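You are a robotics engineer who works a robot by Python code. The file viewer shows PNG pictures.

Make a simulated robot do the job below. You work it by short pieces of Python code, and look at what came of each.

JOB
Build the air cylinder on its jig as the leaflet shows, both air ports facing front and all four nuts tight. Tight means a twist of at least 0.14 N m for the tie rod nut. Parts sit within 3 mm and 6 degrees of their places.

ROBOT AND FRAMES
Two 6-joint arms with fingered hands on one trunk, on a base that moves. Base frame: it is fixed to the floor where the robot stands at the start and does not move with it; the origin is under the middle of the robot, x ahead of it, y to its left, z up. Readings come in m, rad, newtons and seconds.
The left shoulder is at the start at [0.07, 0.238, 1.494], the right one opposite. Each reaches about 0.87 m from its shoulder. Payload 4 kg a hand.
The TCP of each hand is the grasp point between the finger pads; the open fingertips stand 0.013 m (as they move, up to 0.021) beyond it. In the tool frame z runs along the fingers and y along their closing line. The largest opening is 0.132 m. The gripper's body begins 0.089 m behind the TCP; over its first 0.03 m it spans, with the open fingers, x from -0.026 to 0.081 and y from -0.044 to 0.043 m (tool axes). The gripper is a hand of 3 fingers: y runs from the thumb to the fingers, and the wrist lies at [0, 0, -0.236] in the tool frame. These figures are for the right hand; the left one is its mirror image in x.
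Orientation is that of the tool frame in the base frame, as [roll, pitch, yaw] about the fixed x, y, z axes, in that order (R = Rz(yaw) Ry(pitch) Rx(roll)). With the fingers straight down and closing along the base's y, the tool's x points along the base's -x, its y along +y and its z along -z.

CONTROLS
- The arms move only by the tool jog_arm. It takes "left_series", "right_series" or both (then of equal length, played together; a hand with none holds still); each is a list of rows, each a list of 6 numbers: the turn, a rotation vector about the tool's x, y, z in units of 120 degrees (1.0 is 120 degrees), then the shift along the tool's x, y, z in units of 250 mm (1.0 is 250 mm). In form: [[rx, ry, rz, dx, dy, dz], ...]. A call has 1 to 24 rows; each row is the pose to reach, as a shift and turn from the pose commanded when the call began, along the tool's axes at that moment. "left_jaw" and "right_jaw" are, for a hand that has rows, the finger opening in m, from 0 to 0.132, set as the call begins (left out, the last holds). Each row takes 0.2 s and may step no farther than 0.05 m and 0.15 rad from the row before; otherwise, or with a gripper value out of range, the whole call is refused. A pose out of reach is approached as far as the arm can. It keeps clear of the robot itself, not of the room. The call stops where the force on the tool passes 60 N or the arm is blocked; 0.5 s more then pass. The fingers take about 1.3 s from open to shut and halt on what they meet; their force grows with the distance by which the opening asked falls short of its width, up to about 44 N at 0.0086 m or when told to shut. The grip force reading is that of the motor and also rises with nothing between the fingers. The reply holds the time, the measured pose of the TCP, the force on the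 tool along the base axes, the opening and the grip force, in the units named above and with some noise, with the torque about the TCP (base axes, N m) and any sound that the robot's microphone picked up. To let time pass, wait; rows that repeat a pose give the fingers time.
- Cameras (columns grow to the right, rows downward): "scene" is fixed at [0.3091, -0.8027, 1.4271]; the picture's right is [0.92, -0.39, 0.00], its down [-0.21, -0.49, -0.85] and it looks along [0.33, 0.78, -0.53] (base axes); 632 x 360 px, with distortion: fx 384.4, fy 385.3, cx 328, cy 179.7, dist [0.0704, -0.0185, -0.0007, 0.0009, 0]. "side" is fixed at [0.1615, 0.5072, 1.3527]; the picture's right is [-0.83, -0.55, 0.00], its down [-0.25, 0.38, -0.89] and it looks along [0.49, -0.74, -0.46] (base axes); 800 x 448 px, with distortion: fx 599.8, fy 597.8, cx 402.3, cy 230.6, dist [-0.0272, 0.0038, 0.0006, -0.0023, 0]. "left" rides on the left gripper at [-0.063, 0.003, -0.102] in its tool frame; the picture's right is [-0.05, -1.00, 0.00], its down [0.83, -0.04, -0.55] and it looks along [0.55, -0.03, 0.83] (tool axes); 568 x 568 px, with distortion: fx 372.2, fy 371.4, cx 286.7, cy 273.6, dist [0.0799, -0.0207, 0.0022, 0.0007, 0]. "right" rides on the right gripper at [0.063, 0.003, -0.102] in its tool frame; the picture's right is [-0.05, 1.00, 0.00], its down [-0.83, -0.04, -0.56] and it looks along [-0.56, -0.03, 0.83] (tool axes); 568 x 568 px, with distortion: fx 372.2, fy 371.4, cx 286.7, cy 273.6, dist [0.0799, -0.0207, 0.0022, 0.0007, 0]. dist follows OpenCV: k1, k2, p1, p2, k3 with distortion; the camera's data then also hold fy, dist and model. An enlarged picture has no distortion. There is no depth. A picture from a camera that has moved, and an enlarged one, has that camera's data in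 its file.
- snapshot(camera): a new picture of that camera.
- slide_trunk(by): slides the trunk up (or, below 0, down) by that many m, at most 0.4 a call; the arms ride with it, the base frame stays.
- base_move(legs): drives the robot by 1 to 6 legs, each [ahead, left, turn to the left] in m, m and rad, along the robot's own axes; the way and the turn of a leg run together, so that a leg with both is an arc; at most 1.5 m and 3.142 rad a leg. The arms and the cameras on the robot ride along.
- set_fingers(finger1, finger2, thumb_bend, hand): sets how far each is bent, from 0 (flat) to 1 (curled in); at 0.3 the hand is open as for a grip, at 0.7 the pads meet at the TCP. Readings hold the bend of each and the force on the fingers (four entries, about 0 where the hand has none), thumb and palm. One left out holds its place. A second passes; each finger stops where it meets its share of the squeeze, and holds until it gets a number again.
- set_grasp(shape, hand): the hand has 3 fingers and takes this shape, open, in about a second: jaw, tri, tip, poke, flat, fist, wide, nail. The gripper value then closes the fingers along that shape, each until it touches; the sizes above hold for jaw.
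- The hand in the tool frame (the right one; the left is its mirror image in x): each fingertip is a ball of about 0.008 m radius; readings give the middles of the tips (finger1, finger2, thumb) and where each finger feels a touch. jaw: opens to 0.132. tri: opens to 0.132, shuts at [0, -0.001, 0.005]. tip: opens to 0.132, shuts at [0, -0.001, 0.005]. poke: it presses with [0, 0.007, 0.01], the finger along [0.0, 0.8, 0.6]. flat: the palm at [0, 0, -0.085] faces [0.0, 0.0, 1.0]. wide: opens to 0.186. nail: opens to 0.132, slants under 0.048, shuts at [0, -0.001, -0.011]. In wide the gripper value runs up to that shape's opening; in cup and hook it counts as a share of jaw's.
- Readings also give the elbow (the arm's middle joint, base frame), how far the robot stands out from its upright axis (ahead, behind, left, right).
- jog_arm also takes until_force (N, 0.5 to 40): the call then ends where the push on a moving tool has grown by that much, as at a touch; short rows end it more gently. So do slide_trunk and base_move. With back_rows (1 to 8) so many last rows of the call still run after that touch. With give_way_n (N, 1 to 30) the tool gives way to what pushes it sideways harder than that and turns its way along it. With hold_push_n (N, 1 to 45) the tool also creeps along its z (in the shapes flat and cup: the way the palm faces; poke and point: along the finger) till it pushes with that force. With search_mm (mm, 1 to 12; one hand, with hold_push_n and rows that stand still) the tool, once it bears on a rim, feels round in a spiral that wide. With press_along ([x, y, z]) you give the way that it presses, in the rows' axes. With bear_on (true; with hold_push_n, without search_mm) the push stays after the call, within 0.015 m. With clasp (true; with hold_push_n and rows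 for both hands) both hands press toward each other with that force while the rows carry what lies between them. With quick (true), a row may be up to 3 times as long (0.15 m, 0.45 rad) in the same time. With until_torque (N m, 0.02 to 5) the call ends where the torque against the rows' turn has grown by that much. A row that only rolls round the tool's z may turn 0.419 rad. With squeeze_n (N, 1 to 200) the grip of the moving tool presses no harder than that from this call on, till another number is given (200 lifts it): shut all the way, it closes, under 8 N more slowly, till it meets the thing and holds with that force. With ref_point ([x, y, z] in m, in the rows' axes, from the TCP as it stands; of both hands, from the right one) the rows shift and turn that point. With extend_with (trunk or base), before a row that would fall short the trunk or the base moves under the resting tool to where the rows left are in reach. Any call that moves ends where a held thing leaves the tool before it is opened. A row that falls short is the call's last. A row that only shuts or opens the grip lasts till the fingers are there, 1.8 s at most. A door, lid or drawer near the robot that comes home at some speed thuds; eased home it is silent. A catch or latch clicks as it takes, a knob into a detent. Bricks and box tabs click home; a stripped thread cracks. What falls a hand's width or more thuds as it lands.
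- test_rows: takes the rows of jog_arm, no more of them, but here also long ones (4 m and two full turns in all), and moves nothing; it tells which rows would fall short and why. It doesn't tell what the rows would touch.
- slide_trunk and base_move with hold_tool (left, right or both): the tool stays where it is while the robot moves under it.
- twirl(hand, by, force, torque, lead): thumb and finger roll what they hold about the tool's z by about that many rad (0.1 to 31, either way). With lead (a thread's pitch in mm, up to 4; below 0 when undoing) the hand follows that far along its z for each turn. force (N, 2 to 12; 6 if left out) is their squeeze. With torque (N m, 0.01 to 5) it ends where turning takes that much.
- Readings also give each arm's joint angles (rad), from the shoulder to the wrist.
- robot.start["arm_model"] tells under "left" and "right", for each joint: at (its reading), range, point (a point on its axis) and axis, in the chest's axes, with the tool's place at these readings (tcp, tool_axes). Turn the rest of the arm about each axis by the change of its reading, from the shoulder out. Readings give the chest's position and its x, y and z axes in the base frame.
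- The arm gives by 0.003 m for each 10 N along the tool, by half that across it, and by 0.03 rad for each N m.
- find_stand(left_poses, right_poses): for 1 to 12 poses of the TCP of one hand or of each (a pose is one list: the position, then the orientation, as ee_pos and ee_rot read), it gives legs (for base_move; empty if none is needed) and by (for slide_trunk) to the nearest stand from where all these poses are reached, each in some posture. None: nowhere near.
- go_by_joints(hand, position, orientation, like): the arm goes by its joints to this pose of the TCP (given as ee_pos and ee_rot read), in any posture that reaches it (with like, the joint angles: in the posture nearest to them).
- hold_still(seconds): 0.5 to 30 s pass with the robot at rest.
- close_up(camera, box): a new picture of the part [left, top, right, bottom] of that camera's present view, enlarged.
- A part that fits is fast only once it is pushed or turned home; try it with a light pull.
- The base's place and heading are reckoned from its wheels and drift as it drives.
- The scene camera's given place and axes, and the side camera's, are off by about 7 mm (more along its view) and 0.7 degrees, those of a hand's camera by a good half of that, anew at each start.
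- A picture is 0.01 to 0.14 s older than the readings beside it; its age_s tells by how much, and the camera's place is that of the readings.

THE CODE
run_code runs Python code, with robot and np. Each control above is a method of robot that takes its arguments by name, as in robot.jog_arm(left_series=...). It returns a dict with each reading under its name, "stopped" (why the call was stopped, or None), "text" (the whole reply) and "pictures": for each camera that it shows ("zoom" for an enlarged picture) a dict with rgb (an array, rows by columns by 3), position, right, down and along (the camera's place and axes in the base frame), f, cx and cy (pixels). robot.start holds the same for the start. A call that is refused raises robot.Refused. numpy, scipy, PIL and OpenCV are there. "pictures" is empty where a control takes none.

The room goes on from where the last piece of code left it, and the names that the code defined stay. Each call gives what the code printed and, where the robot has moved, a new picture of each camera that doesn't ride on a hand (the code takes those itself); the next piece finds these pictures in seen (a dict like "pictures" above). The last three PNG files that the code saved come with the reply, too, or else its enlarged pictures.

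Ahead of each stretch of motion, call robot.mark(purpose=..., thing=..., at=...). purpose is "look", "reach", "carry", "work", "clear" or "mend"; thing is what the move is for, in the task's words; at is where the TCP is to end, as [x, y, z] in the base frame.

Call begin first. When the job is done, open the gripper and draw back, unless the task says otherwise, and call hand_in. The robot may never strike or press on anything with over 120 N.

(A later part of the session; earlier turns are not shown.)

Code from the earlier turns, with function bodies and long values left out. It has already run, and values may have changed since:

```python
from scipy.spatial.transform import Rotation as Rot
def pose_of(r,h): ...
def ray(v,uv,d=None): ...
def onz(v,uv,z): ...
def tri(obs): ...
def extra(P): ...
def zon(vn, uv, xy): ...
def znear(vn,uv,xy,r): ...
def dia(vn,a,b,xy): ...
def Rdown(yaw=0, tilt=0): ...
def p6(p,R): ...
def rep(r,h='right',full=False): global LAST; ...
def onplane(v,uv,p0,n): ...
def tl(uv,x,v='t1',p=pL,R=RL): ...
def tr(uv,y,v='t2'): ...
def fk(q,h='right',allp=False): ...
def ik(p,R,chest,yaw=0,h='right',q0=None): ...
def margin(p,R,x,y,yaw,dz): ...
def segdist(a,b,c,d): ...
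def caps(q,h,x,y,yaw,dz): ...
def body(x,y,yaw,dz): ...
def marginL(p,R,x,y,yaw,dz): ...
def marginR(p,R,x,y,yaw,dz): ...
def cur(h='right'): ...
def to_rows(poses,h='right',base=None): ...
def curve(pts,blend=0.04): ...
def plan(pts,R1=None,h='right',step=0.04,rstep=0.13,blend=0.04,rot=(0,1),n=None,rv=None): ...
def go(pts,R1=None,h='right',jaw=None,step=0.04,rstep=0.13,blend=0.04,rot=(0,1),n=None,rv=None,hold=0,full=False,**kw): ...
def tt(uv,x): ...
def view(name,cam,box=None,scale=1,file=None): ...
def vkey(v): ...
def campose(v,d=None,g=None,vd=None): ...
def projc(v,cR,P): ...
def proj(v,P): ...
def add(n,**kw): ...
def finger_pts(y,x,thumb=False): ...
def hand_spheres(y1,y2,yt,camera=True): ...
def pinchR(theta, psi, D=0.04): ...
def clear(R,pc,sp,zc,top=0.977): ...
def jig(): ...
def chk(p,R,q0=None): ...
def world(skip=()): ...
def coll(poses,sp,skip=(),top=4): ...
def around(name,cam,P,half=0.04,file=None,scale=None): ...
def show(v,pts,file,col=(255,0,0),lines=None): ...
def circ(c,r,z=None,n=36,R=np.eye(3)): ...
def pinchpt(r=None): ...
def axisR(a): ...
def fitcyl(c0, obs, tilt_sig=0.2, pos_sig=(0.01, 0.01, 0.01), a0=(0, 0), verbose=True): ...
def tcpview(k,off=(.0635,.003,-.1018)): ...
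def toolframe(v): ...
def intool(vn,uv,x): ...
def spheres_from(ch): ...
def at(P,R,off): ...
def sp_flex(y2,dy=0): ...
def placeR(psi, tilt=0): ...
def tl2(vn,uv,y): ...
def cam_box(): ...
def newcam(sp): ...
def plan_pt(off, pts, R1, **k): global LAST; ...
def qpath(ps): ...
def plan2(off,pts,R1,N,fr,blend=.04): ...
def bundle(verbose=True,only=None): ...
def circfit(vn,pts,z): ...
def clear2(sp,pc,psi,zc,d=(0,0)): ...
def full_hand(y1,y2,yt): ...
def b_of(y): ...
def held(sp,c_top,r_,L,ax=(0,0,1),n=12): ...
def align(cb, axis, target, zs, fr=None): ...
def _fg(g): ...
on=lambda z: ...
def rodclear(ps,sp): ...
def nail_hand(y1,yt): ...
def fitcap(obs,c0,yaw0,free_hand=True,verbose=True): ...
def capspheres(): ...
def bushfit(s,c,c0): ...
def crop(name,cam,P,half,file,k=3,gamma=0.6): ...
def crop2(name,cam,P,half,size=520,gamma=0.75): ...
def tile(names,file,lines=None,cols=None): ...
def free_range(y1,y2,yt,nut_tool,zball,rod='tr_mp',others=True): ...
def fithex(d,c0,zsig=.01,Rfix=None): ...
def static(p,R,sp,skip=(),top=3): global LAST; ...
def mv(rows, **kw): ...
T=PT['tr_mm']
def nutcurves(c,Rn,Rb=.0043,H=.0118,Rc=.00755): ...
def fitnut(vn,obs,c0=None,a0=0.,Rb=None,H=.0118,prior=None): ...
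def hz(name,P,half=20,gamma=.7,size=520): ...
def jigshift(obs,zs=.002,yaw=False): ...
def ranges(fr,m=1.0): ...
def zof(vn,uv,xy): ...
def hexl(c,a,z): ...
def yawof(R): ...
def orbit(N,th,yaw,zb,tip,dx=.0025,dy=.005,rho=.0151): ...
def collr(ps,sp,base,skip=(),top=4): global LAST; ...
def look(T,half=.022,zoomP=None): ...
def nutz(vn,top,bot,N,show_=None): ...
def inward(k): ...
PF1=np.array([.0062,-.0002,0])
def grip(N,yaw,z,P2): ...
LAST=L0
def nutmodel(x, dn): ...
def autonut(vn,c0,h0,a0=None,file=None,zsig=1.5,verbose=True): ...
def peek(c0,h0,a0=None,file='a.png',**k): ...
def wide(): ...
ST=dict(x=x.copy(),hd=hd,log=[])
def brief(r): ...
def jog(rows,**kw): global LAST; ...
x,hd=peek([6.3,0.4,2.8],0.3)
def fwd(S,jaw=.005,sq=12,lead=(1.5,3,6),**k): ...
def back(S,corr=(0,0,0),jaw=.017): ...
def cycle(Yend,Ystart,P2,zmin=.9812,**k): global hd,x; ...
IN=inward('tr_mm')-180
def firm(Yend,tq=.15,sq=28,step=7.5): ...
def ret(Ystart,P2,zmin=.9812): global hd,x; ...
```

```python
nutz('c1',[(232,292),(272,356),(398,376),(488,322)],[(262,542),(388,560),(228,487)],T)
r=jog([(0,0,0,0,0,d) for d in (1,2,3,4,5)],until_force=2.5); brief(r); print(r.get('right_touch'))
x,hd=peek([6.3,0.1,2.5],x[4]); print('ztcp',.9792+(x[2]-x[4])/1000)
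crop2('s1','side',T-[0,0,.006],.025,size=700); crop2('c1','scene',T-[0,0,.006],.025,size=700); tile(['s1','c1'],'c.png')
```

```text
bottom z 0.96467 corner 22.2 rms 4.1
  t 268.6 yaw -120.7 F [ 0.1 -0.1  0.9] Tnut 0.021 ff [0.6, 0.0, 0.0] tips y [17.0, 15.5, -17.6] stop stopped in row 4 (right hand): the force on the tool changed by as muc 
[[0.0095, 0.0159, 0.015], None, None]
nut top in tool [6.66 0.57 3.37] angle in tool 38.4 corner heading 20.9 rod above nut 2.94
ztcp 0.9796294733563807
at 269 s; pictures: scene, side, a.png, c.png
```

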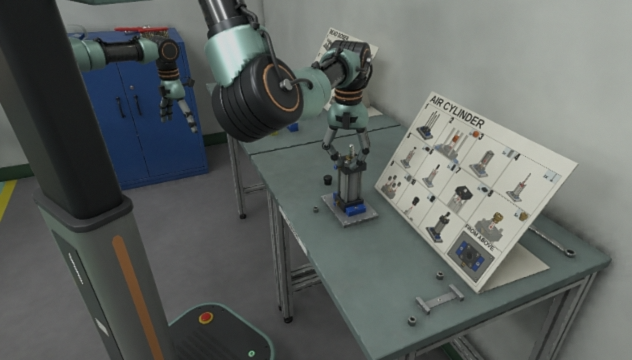

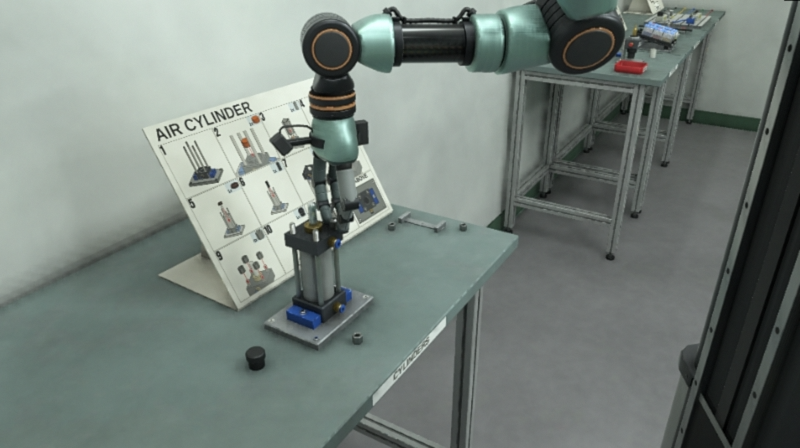

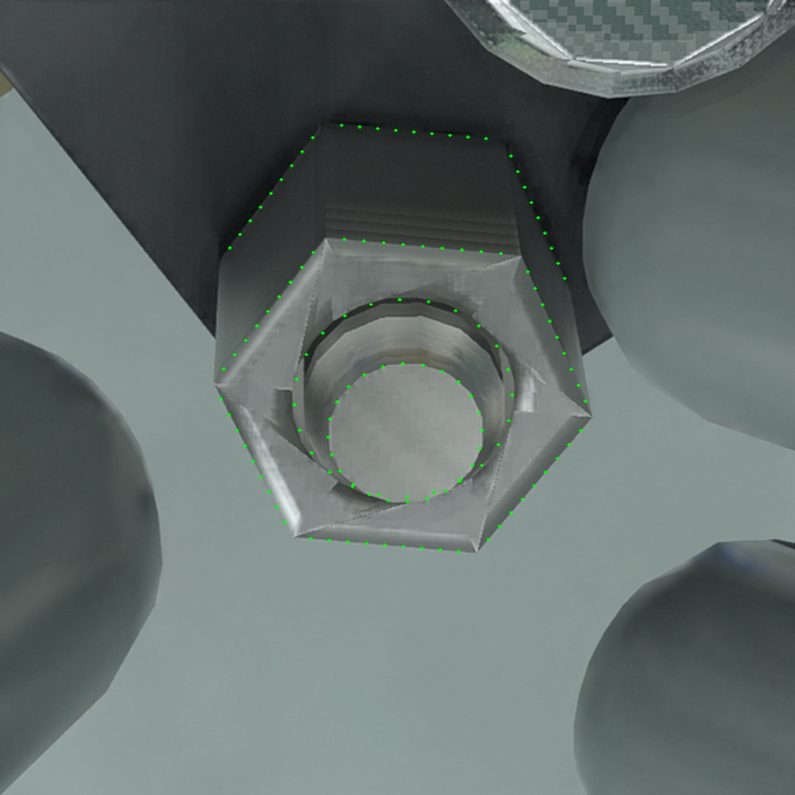

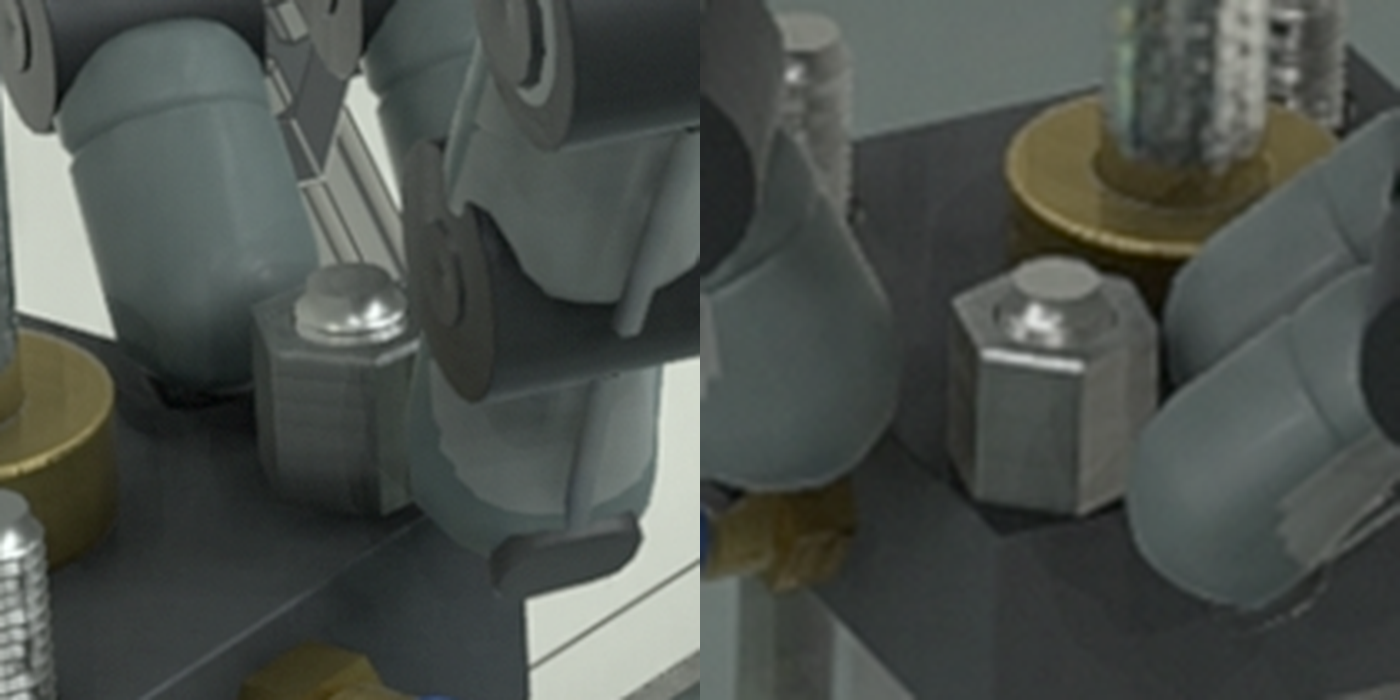

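```python
def firm(Yend,tq=.16,sq=18,step=6,push=4):
    y=np.degrees(yawof(cur()[1])); S=(y-Yend)%360; ST['ref']=[x[0]/1000,x[1]/1000,0]
    A=np.linspace(0,S,int(np.ceil(S/step))+1)
    r=jog([(0,0,a_,0,0,0) for a_ in A],jaw=.003,ref_point=ST['ref'],squeeze_n=sq,until_torque=tq,hold_push_n=push)
    Tn=brief(r); print('   T',r['right_ft_torque'],'touch',r.get('right_touch'),'gf',r['right_grasp_force'],'tips',r['right_fingertips']); return Tn
Tn=firm(IN-58); wide()
```

```text
t 272.8 yaw 169.5 F [1.6 2.1 3.3] Tnut 0.024 ff [12.5, 0.0, 14.7] tips y [13.6, 1.1, -9.0] stop  
   T [-0.02, -0.03, 0.04] touch [[0.009, 0.0073, 0.0051], None, [0.002, -0.0047, 0.0045]] gf 15.8 tips [[0.012, 0.0136, 0.0047], [-0.0116, 0.0011, 0.001], [0.0002, -0.009, 0.0025]]
at 273 s; pictures: scene, side, b.png, c.png
```

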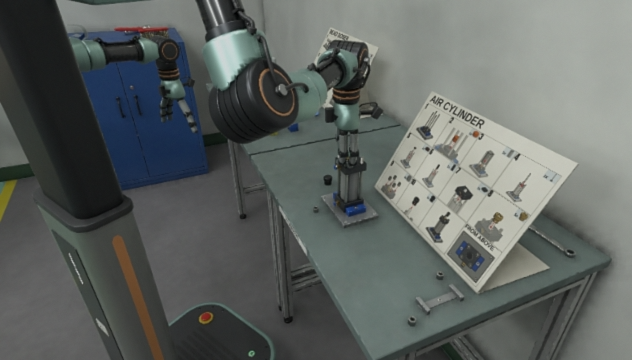

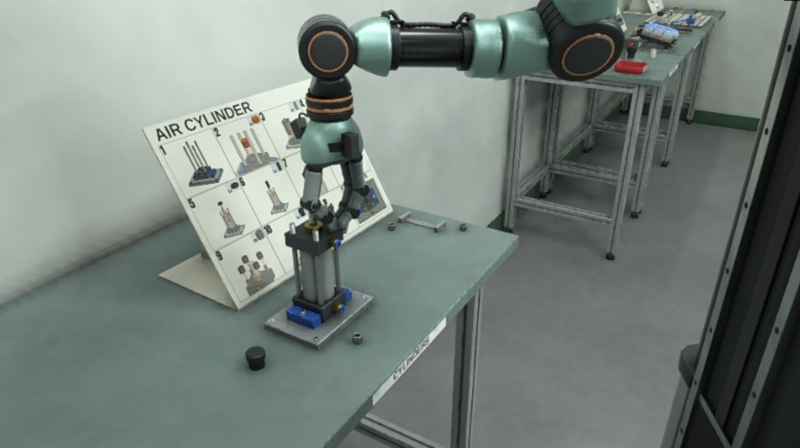

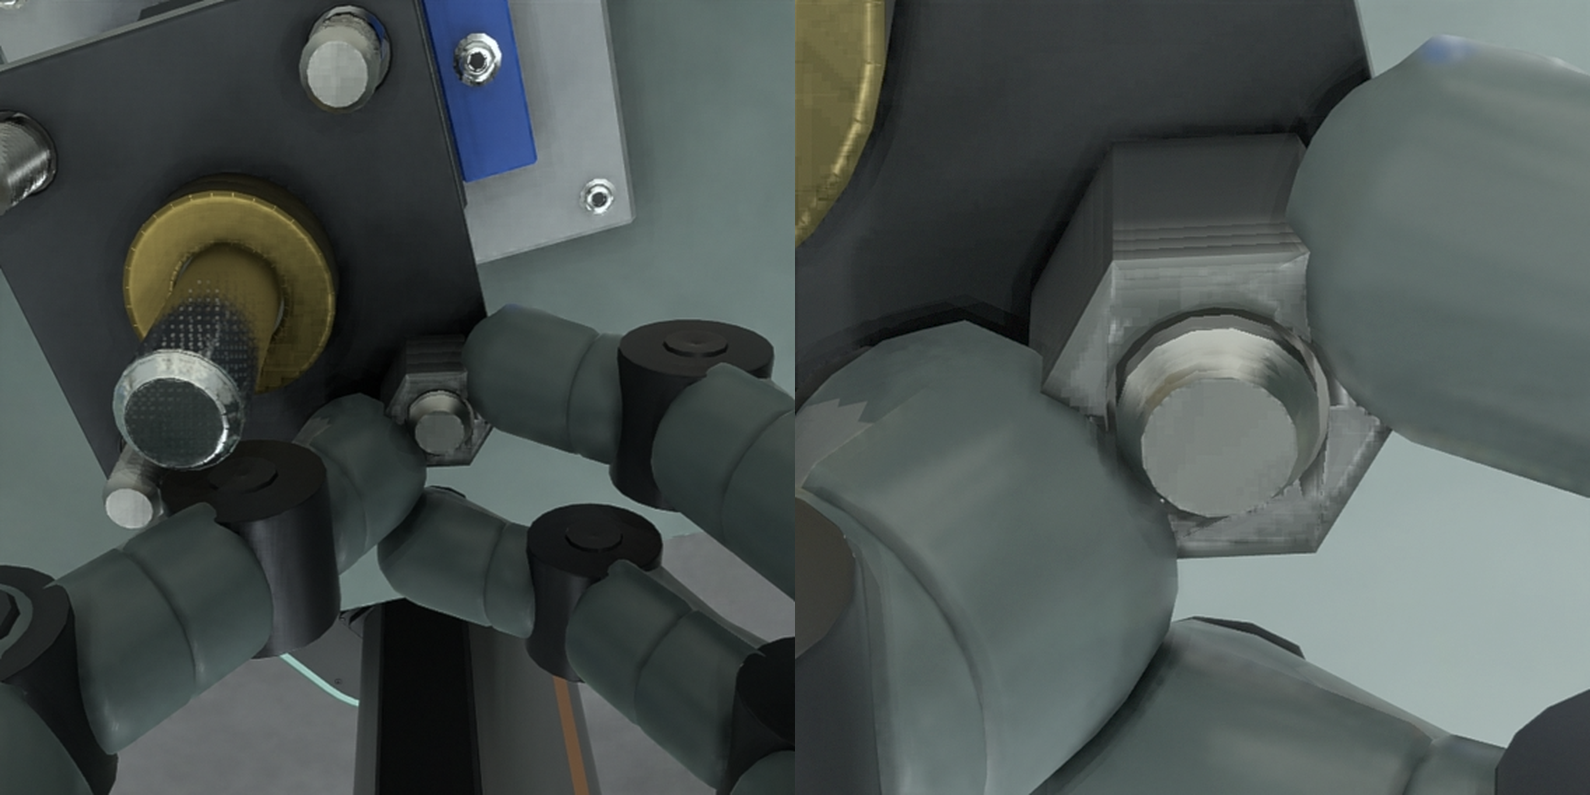

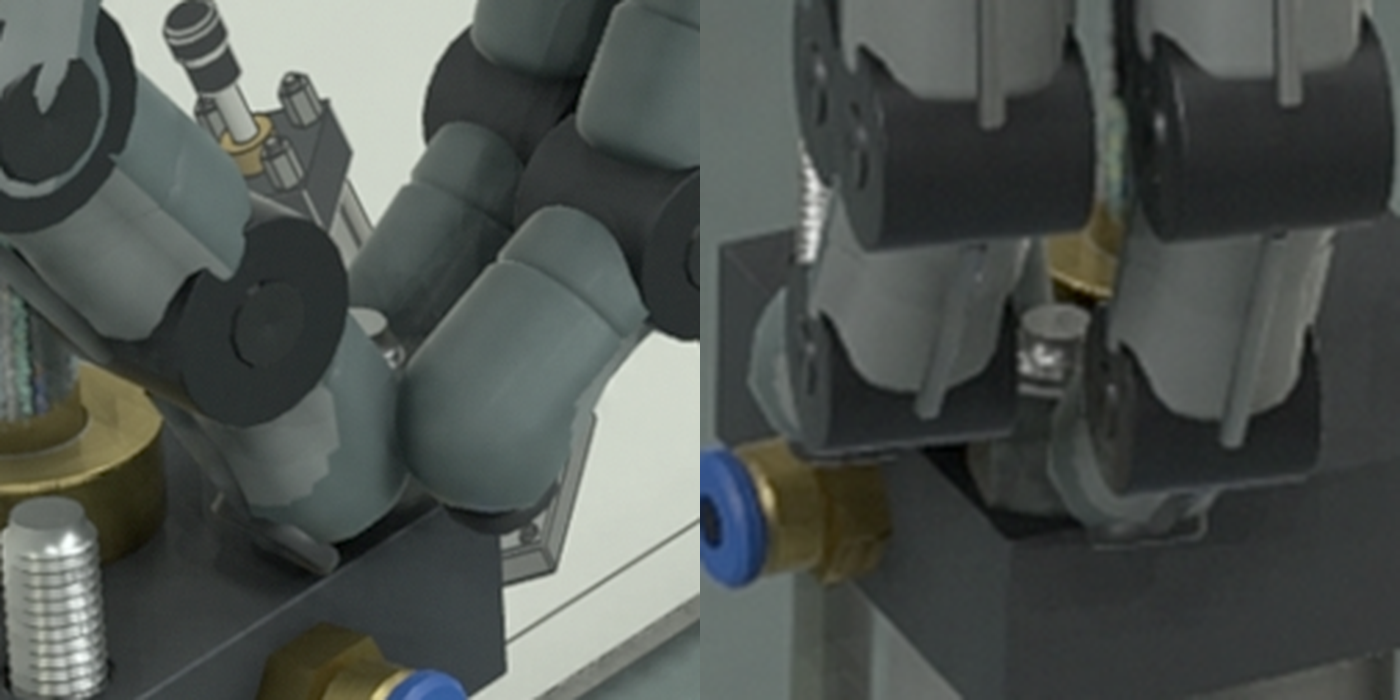

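```python
ret(IN+10,(6.3,0),zmin=.9796)
```

```text
t 275.4 nut [ 6.2 -1.9  4.2] ang 39 rod above -1.2 turn mod 60 2 ztcp 0.9846 ff [9.2, 0.1, 0.0, 0.0, 0.1, 0.0]
at 275 s; pictures: scene, side, a.png
```

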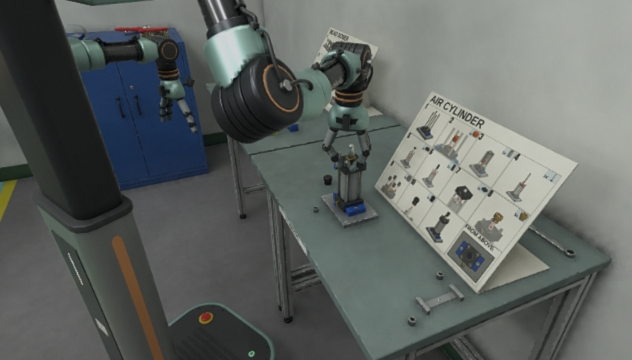

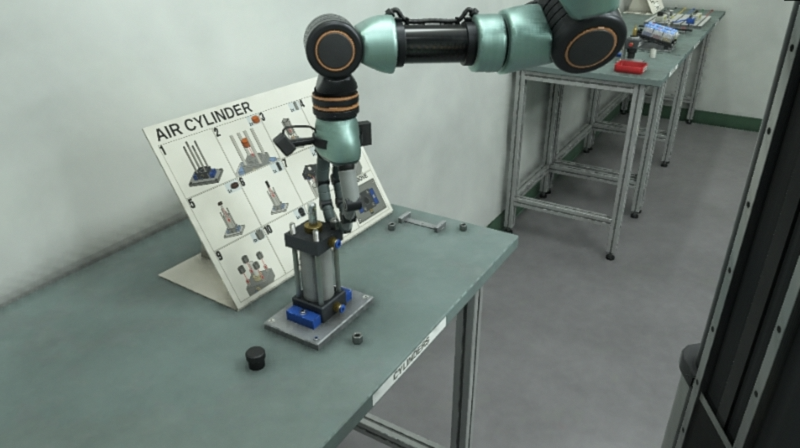

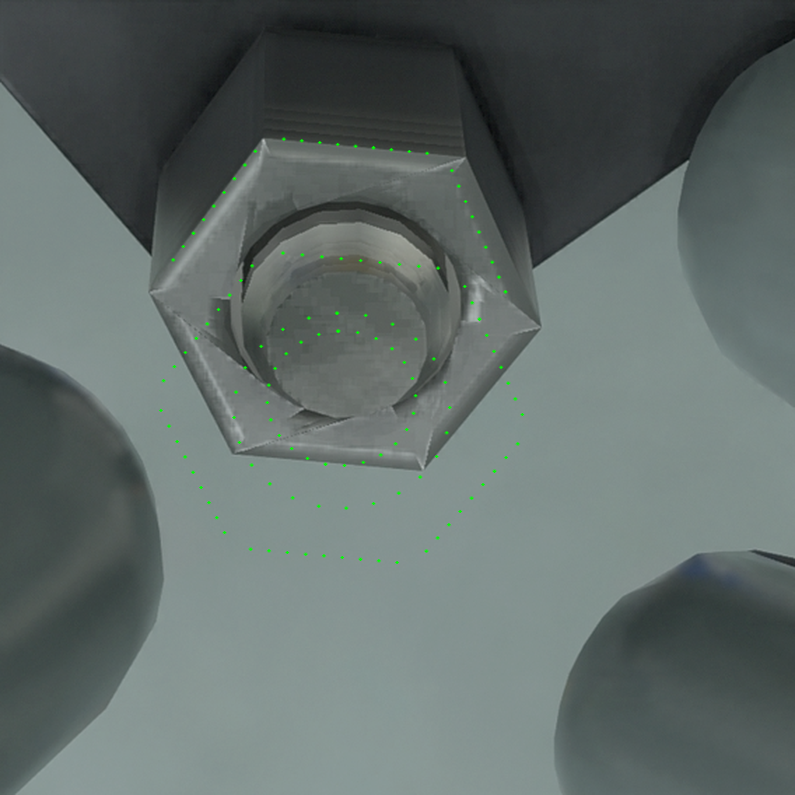

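```python
brief(LAST); print(LAST.get('right_touch'),LAST['right_fingertips'],LAST['right_ee_pos'],LAST['right_ee_rot'])
x,hd=peek([11.3,-1.8,1.5],3.1); print('ztcp',.9792+(x[2]-x[4])/1000)
crop2('s1','side',T-[0,0,.006],.03,size=700); crop2('c1','scene',T-[0,0,.006],.03,size=700); tile(['s1','c1'],'c.png')
```

```text
t 275.4 yaw -122.3 F [-1.9 -8.7  1.6] Tnut -0.205 ff [9.2, 0.1, 0.1] tips y [20.9, 15.6, -17.9] stop  
[[0.0156, 0.0198, 0.0147], None, None] [[0.0124, 0.0209, 0.0063], [-0.012, 0.0156, 0.0049], [0.0004, -0.0179, 0.0043]] [0.6553, -0.0811, 0.9772] [3.137, -0.001, 1.007]
nut top in tool [11.77 -1.51  1.63] angle in tool 38.5 corner heading 19.2 rod above nut 3.18
ztcp 0.9776524454146951
at 275 s; pictures: a.png, c.png
```

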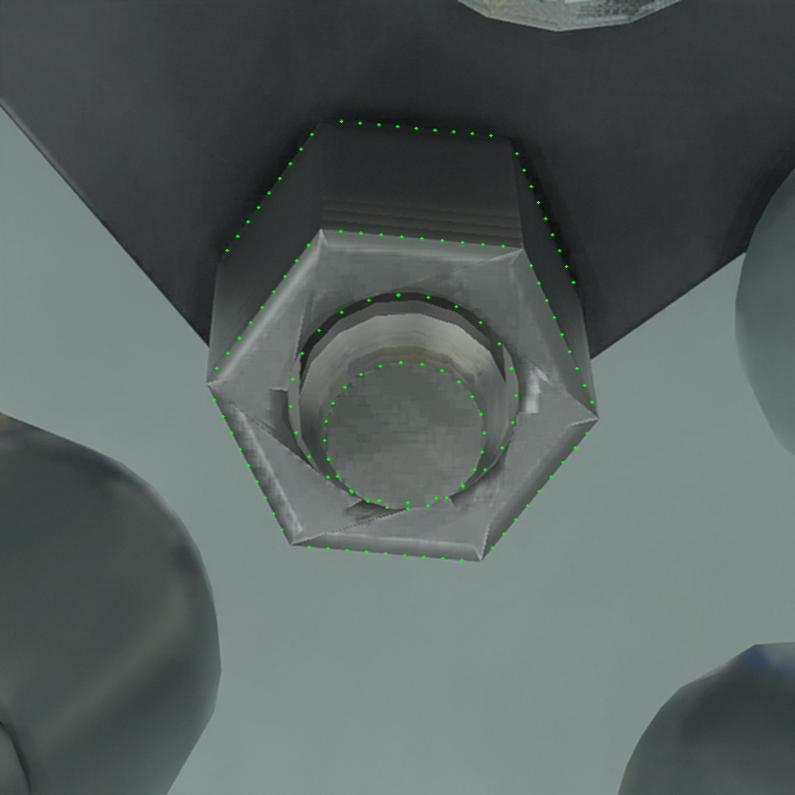

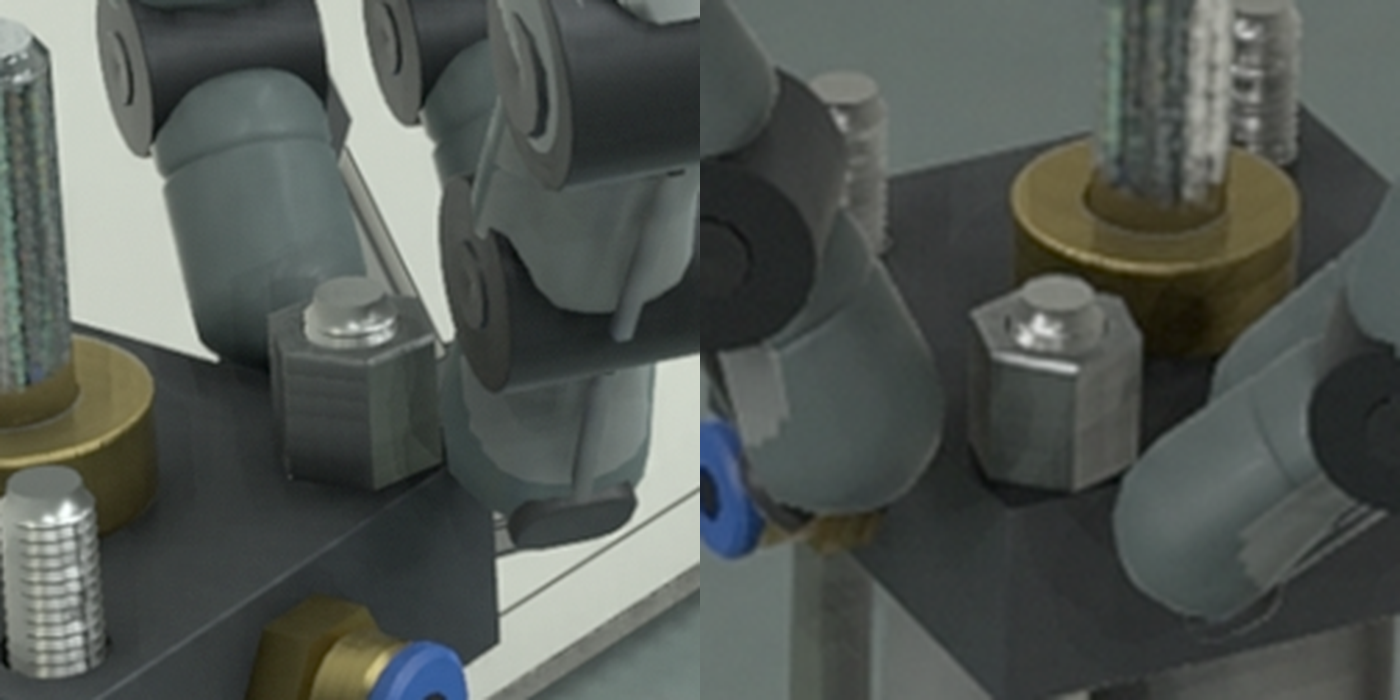

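```python
robot.mark(purpose='mend',thing='tie rod nut',at=grip(T,IN+10,.9800,PF1)[0].tolist())
r=jog([(0,0,0,0,0,-2),(0,0,0,0,0,-3.6),(0,0,0,1.5,-.5,-3.2)]); brief(r)
x,hd=peek([8,-.8,4.5],3.18); print('ztcp',.9792+(x[2]-x[4])/1000)
```

```text
t 276.5 yaw -122.4 F [  1.1 -10.9  -1.6] Tnut -0.2 ff [10.8, 0.0, 0.1] tips y [20.2, 16.5, -17.9] stop  
nut top in tool [11.46 -2.69  2.57] angle in tool 38.4 corner heading 19.0 rod above nut 3.12
ztcp 0.9786475793015276
at 276 s; pictures: scene, side, a.png
```

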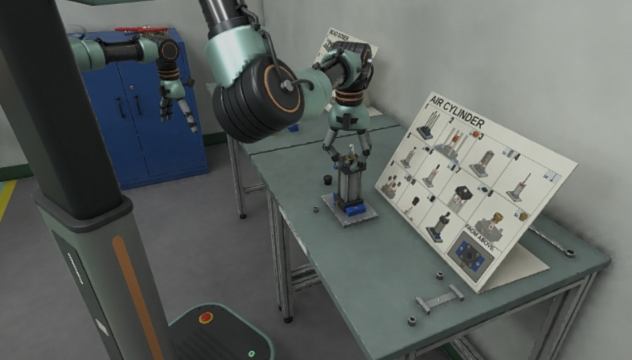

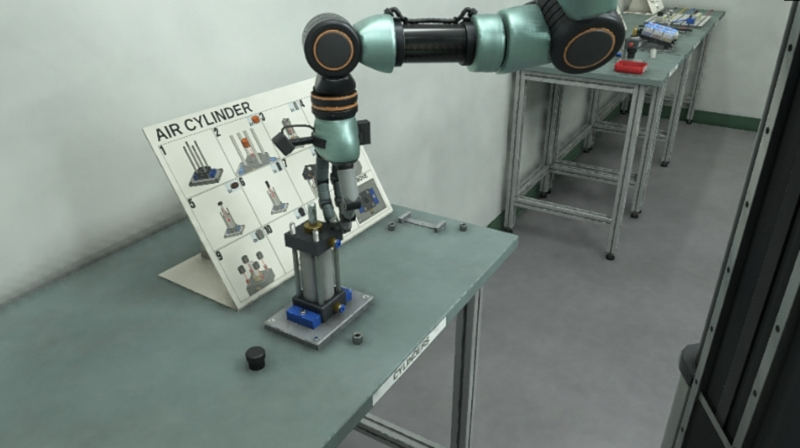

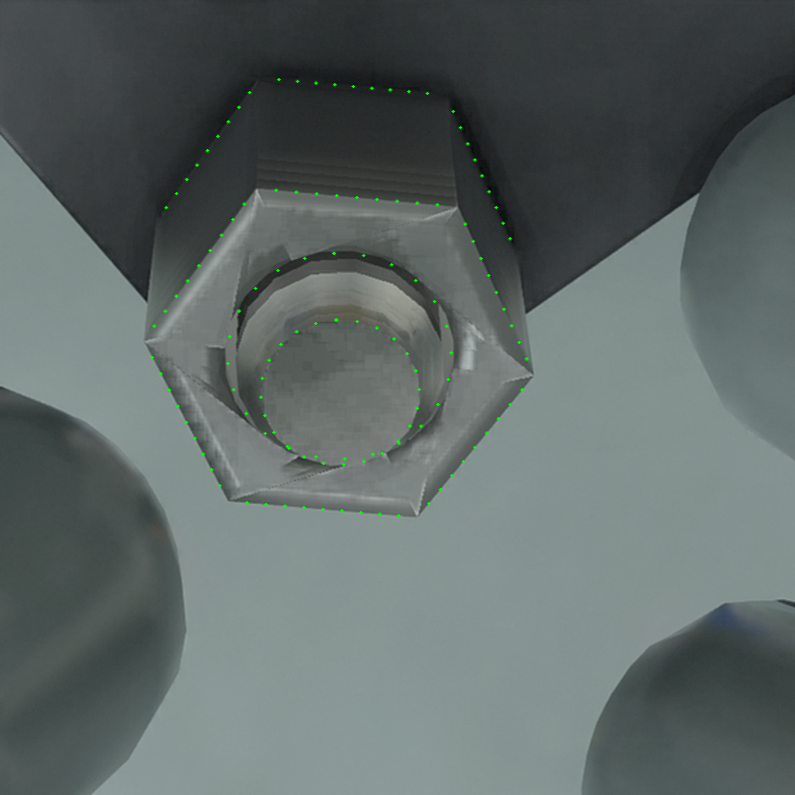

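```python
r=jog([(0,0,0,-1,0.3,-2),(0,0,0,-1,0.3,-3.5)]); brief(r); print(r['right_ee_pos'])
try:
    x,hd=peek([7.5,-1,6],3.18); print('ztcp',.9792+(x[2]-x[4])/1000)
except Exception as e: print(e)
```

```text
t 277.4 yaw -122.1 F [ 1.3 -0.5  2.7] Tnut -0.001 ff [2.9, 0.0, 0.1] tips y [8.6, 16.5, -17.9] stop  
[0.6581, -0.0739, 0.9861]
nut top in tool [ 4.36 -0.52  9.03] angle in tool 39.1 corner heading 18.8 rod above nut 3.21
ztcp 0.9850195551532281
at 277 s; pictures: scene, side, a.png
```

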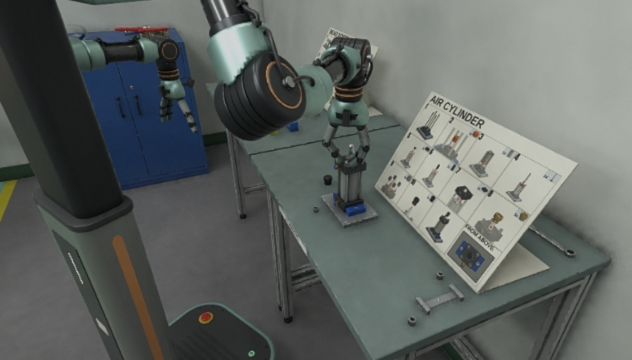

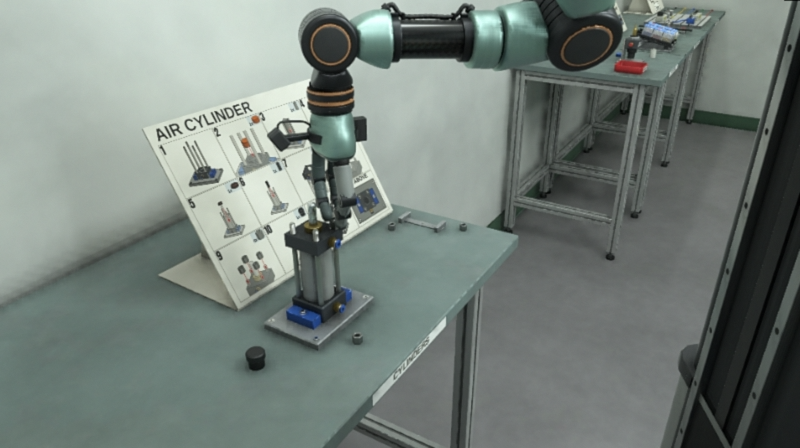

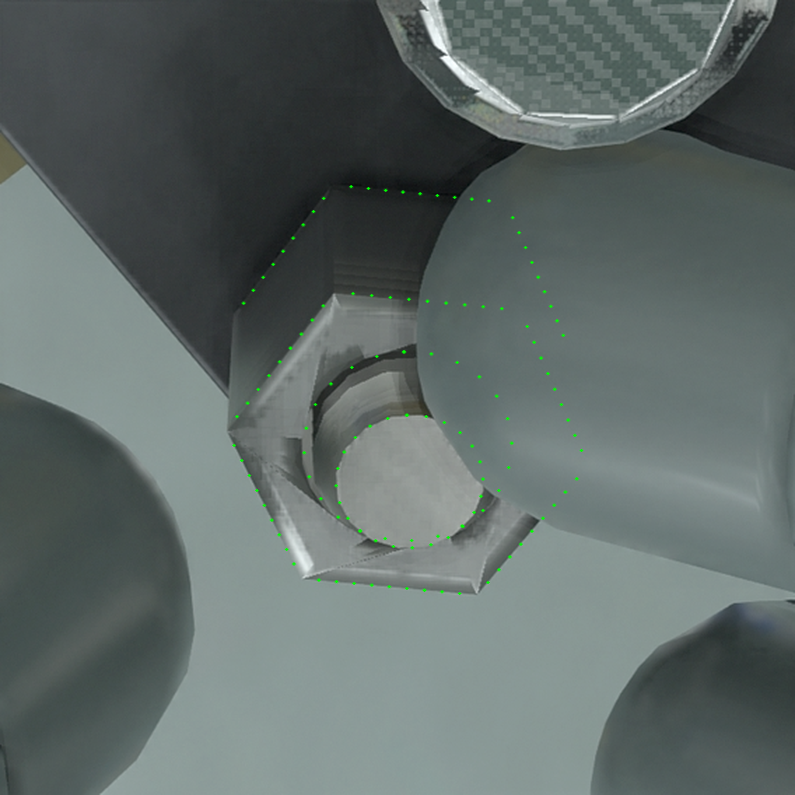

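```python
r=jog([(0,0,0,-.8,-.2,-.8),(0,0,0,-1.6,-.4,-.4),(0,0,0,-2,-.5,1.5),(0,0,0,-2,-.5,4.2)],jaw=.020); brief(r); print(r['right_ee_pos'])
x,hd=peek([6.3,0,4],3.18,39); print('ztcp',.9792+(x[2]-x[4])/1000)
```

```text
t 278.7 yaw -122.2 F [1.6 0.  0.3] Tnut -0.001 ff [0.0, 0.0, 0.1] tips y [17.3, 17.4, -19.0] stop  
[0.6547, -0.0773, 0.981]
nut top in tool [7.92 0.53 4.97] angle in tool 38.5 corner heading 19.2 rod above nut 3.15
ztcp 0.981017784403153
at 279 s; pictures: scene, side, a.png
```

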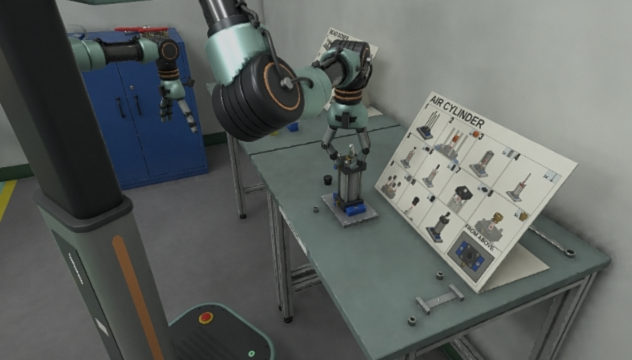

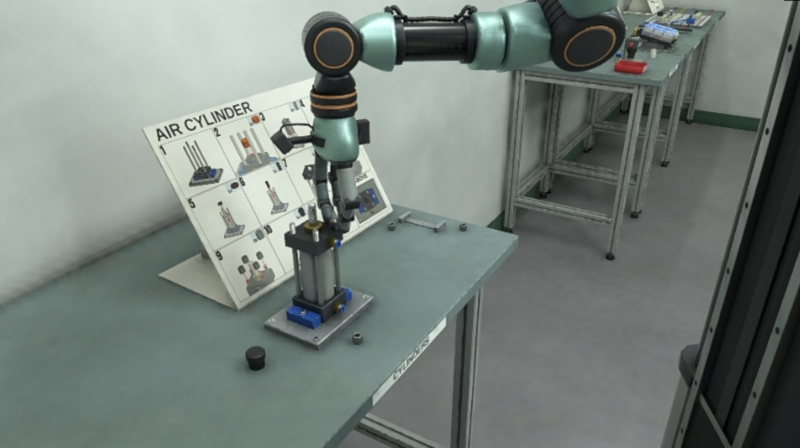

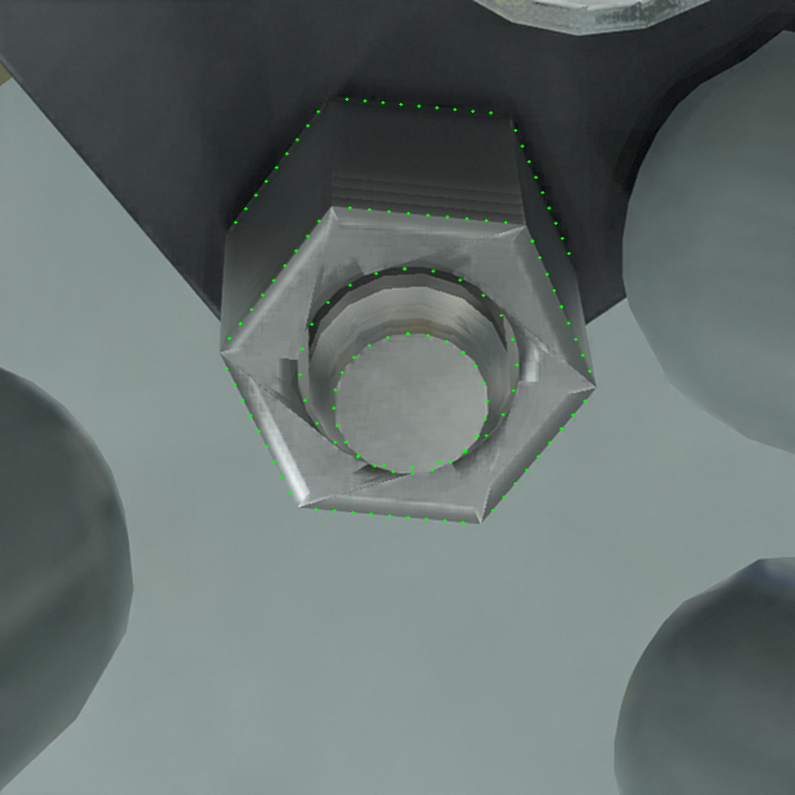

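```python
def firm(Yend,P2=(6.5,0.1),zt=3.4,tq=.16,sq=18,step=6,push=4,jaw=.003):
    y=np.degrees(yawof(cur()[1])); S=(y-Yend)%360; ST['ref']=[P2[0]/1000,P2[1]/1000,0]; c=[x[0]-P2[0],x[1]-P2[1],x[2]-zt]
    A=np.r_[0,np.linspace(0,S,int(np.ceil(S/step))+1)]
    r=jog([(0,0,a_,*c) for a_ in A],jaw=jaw,ref_point=ST['ref'],squeeze_n=sq,until_torque=tq,hold_push_n=push)
    Tn=brief(r); print('   T',r['right_ft_torque'],'touch',r.get('right_touch'),'gf',r['right_grasp_force'],'tips',r['right_fingertips'],r['right_ee_pos']); return Tn
robot.mark(purpose='work',thing='tie rod nut',at=grip(T,IN-40,.9790,PF1)[0].tolist())
Tn=firm(IN-58); wide()
```

```text
t 283.4 yaw 170.0 F [1.9 0.7 3.9] Tnut 0.163 ff [22.0, 0.0, 19.6] tips y [11.3, -0.8, -9.8] stop  
   T [-0.09, -0.07, 0.17] touch [[0.008, 0.008, 0.007], None, [0.0029, -0.0048, 0.0035]] gf 17.2 tips [[0.0117, 0.0113, 0.0049], [-0.0116, -0.0008, -0.0004], [-0.0002, -0.0098, 0.0032]] [0.6552, -0.0677, 0.9787]
at 283 s; pictures: scene, side, b.png, c.png
```

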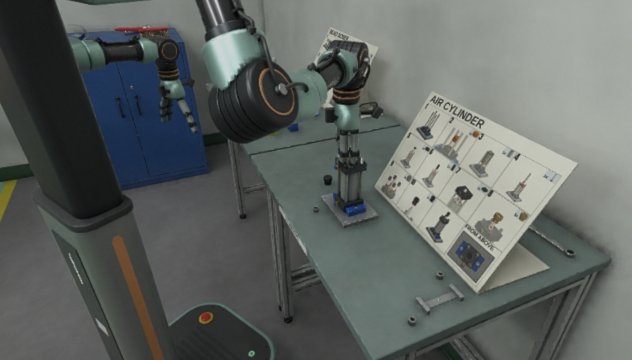

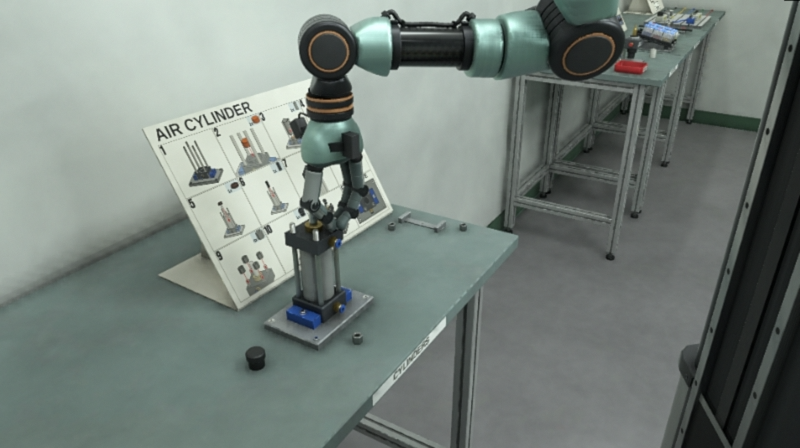

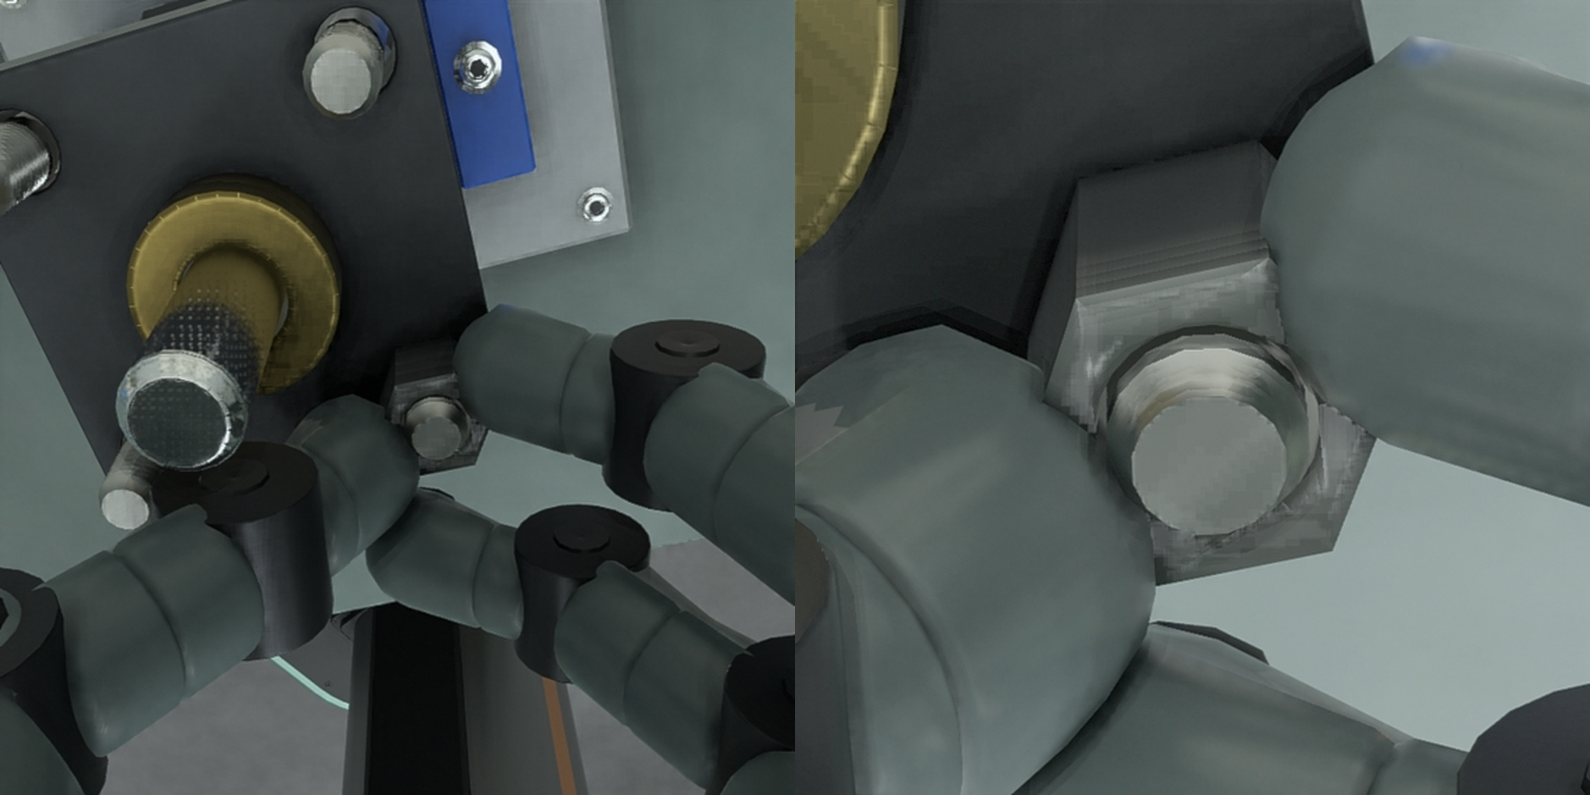

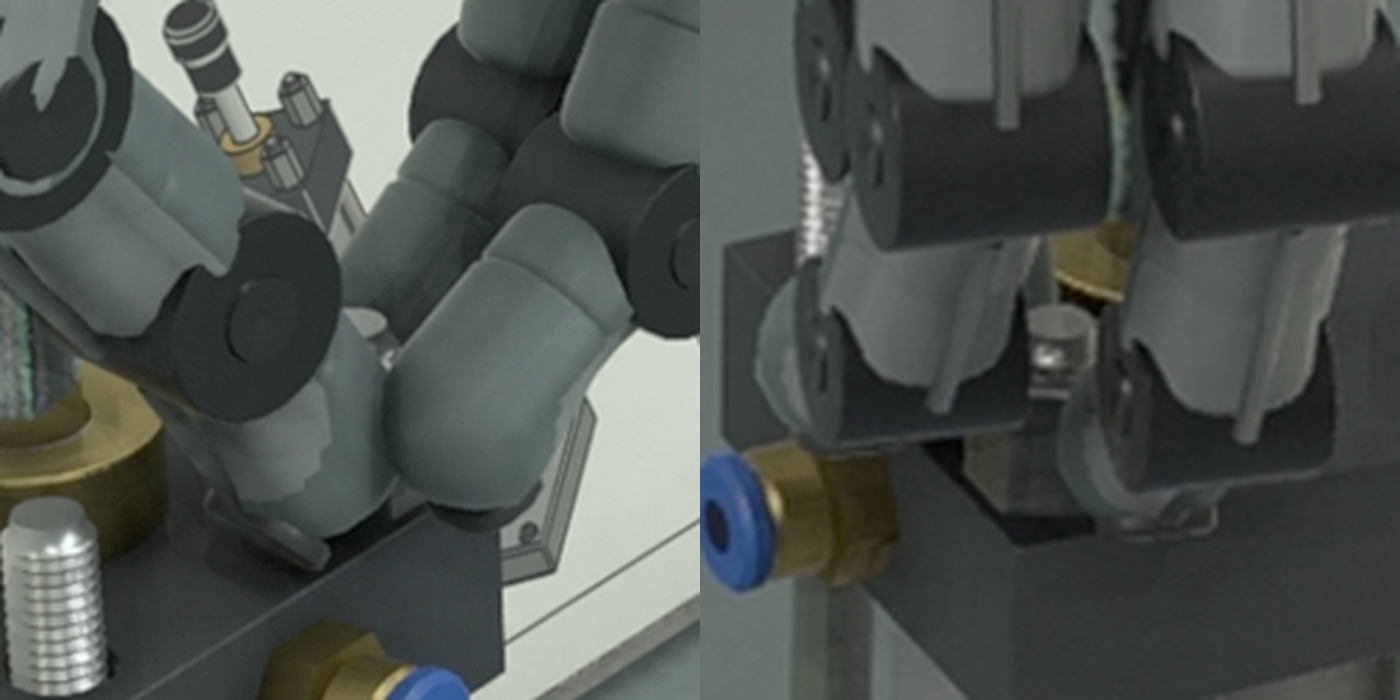

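```python
def ang(file=None):
    x_,h_=peek([6,0,3.2],3.4,None,file,zsig=.7); return x_,h_
xa,ha=ang('a.png')
r=jog([(0,0,2,0,0,0),(0,0,4.5,0,0,0)],ref_point=[.006,0,0]); brief(r); print(r['right_ft_torque'],r['right_touch'])
xb,hb=ang('b.png')
```

```text
nut top in tool [6.15 0.56 2.67] angle in tool 19.8 corner heading 30.1 rod above nut 3.33
  t 284.1 yaw 165.2 F [3.1 0.6 3.8] Tnut 0.171 ff [22.8, 0.0, 19.4] tips y [11.3, -0.8, -9.8] stop  
[-0.08, -0.09, 0.18] [[0.0081, 0.0082, 0.0056], None, [0.0031, -0.005, 0.0033]]
nut top in tool [6.24 0.44 2.75] angle in tool 18.8 corner heading 26.4 rod above nut 3.36
at 284 s; pictures: scene, side, a.png, b.png
```

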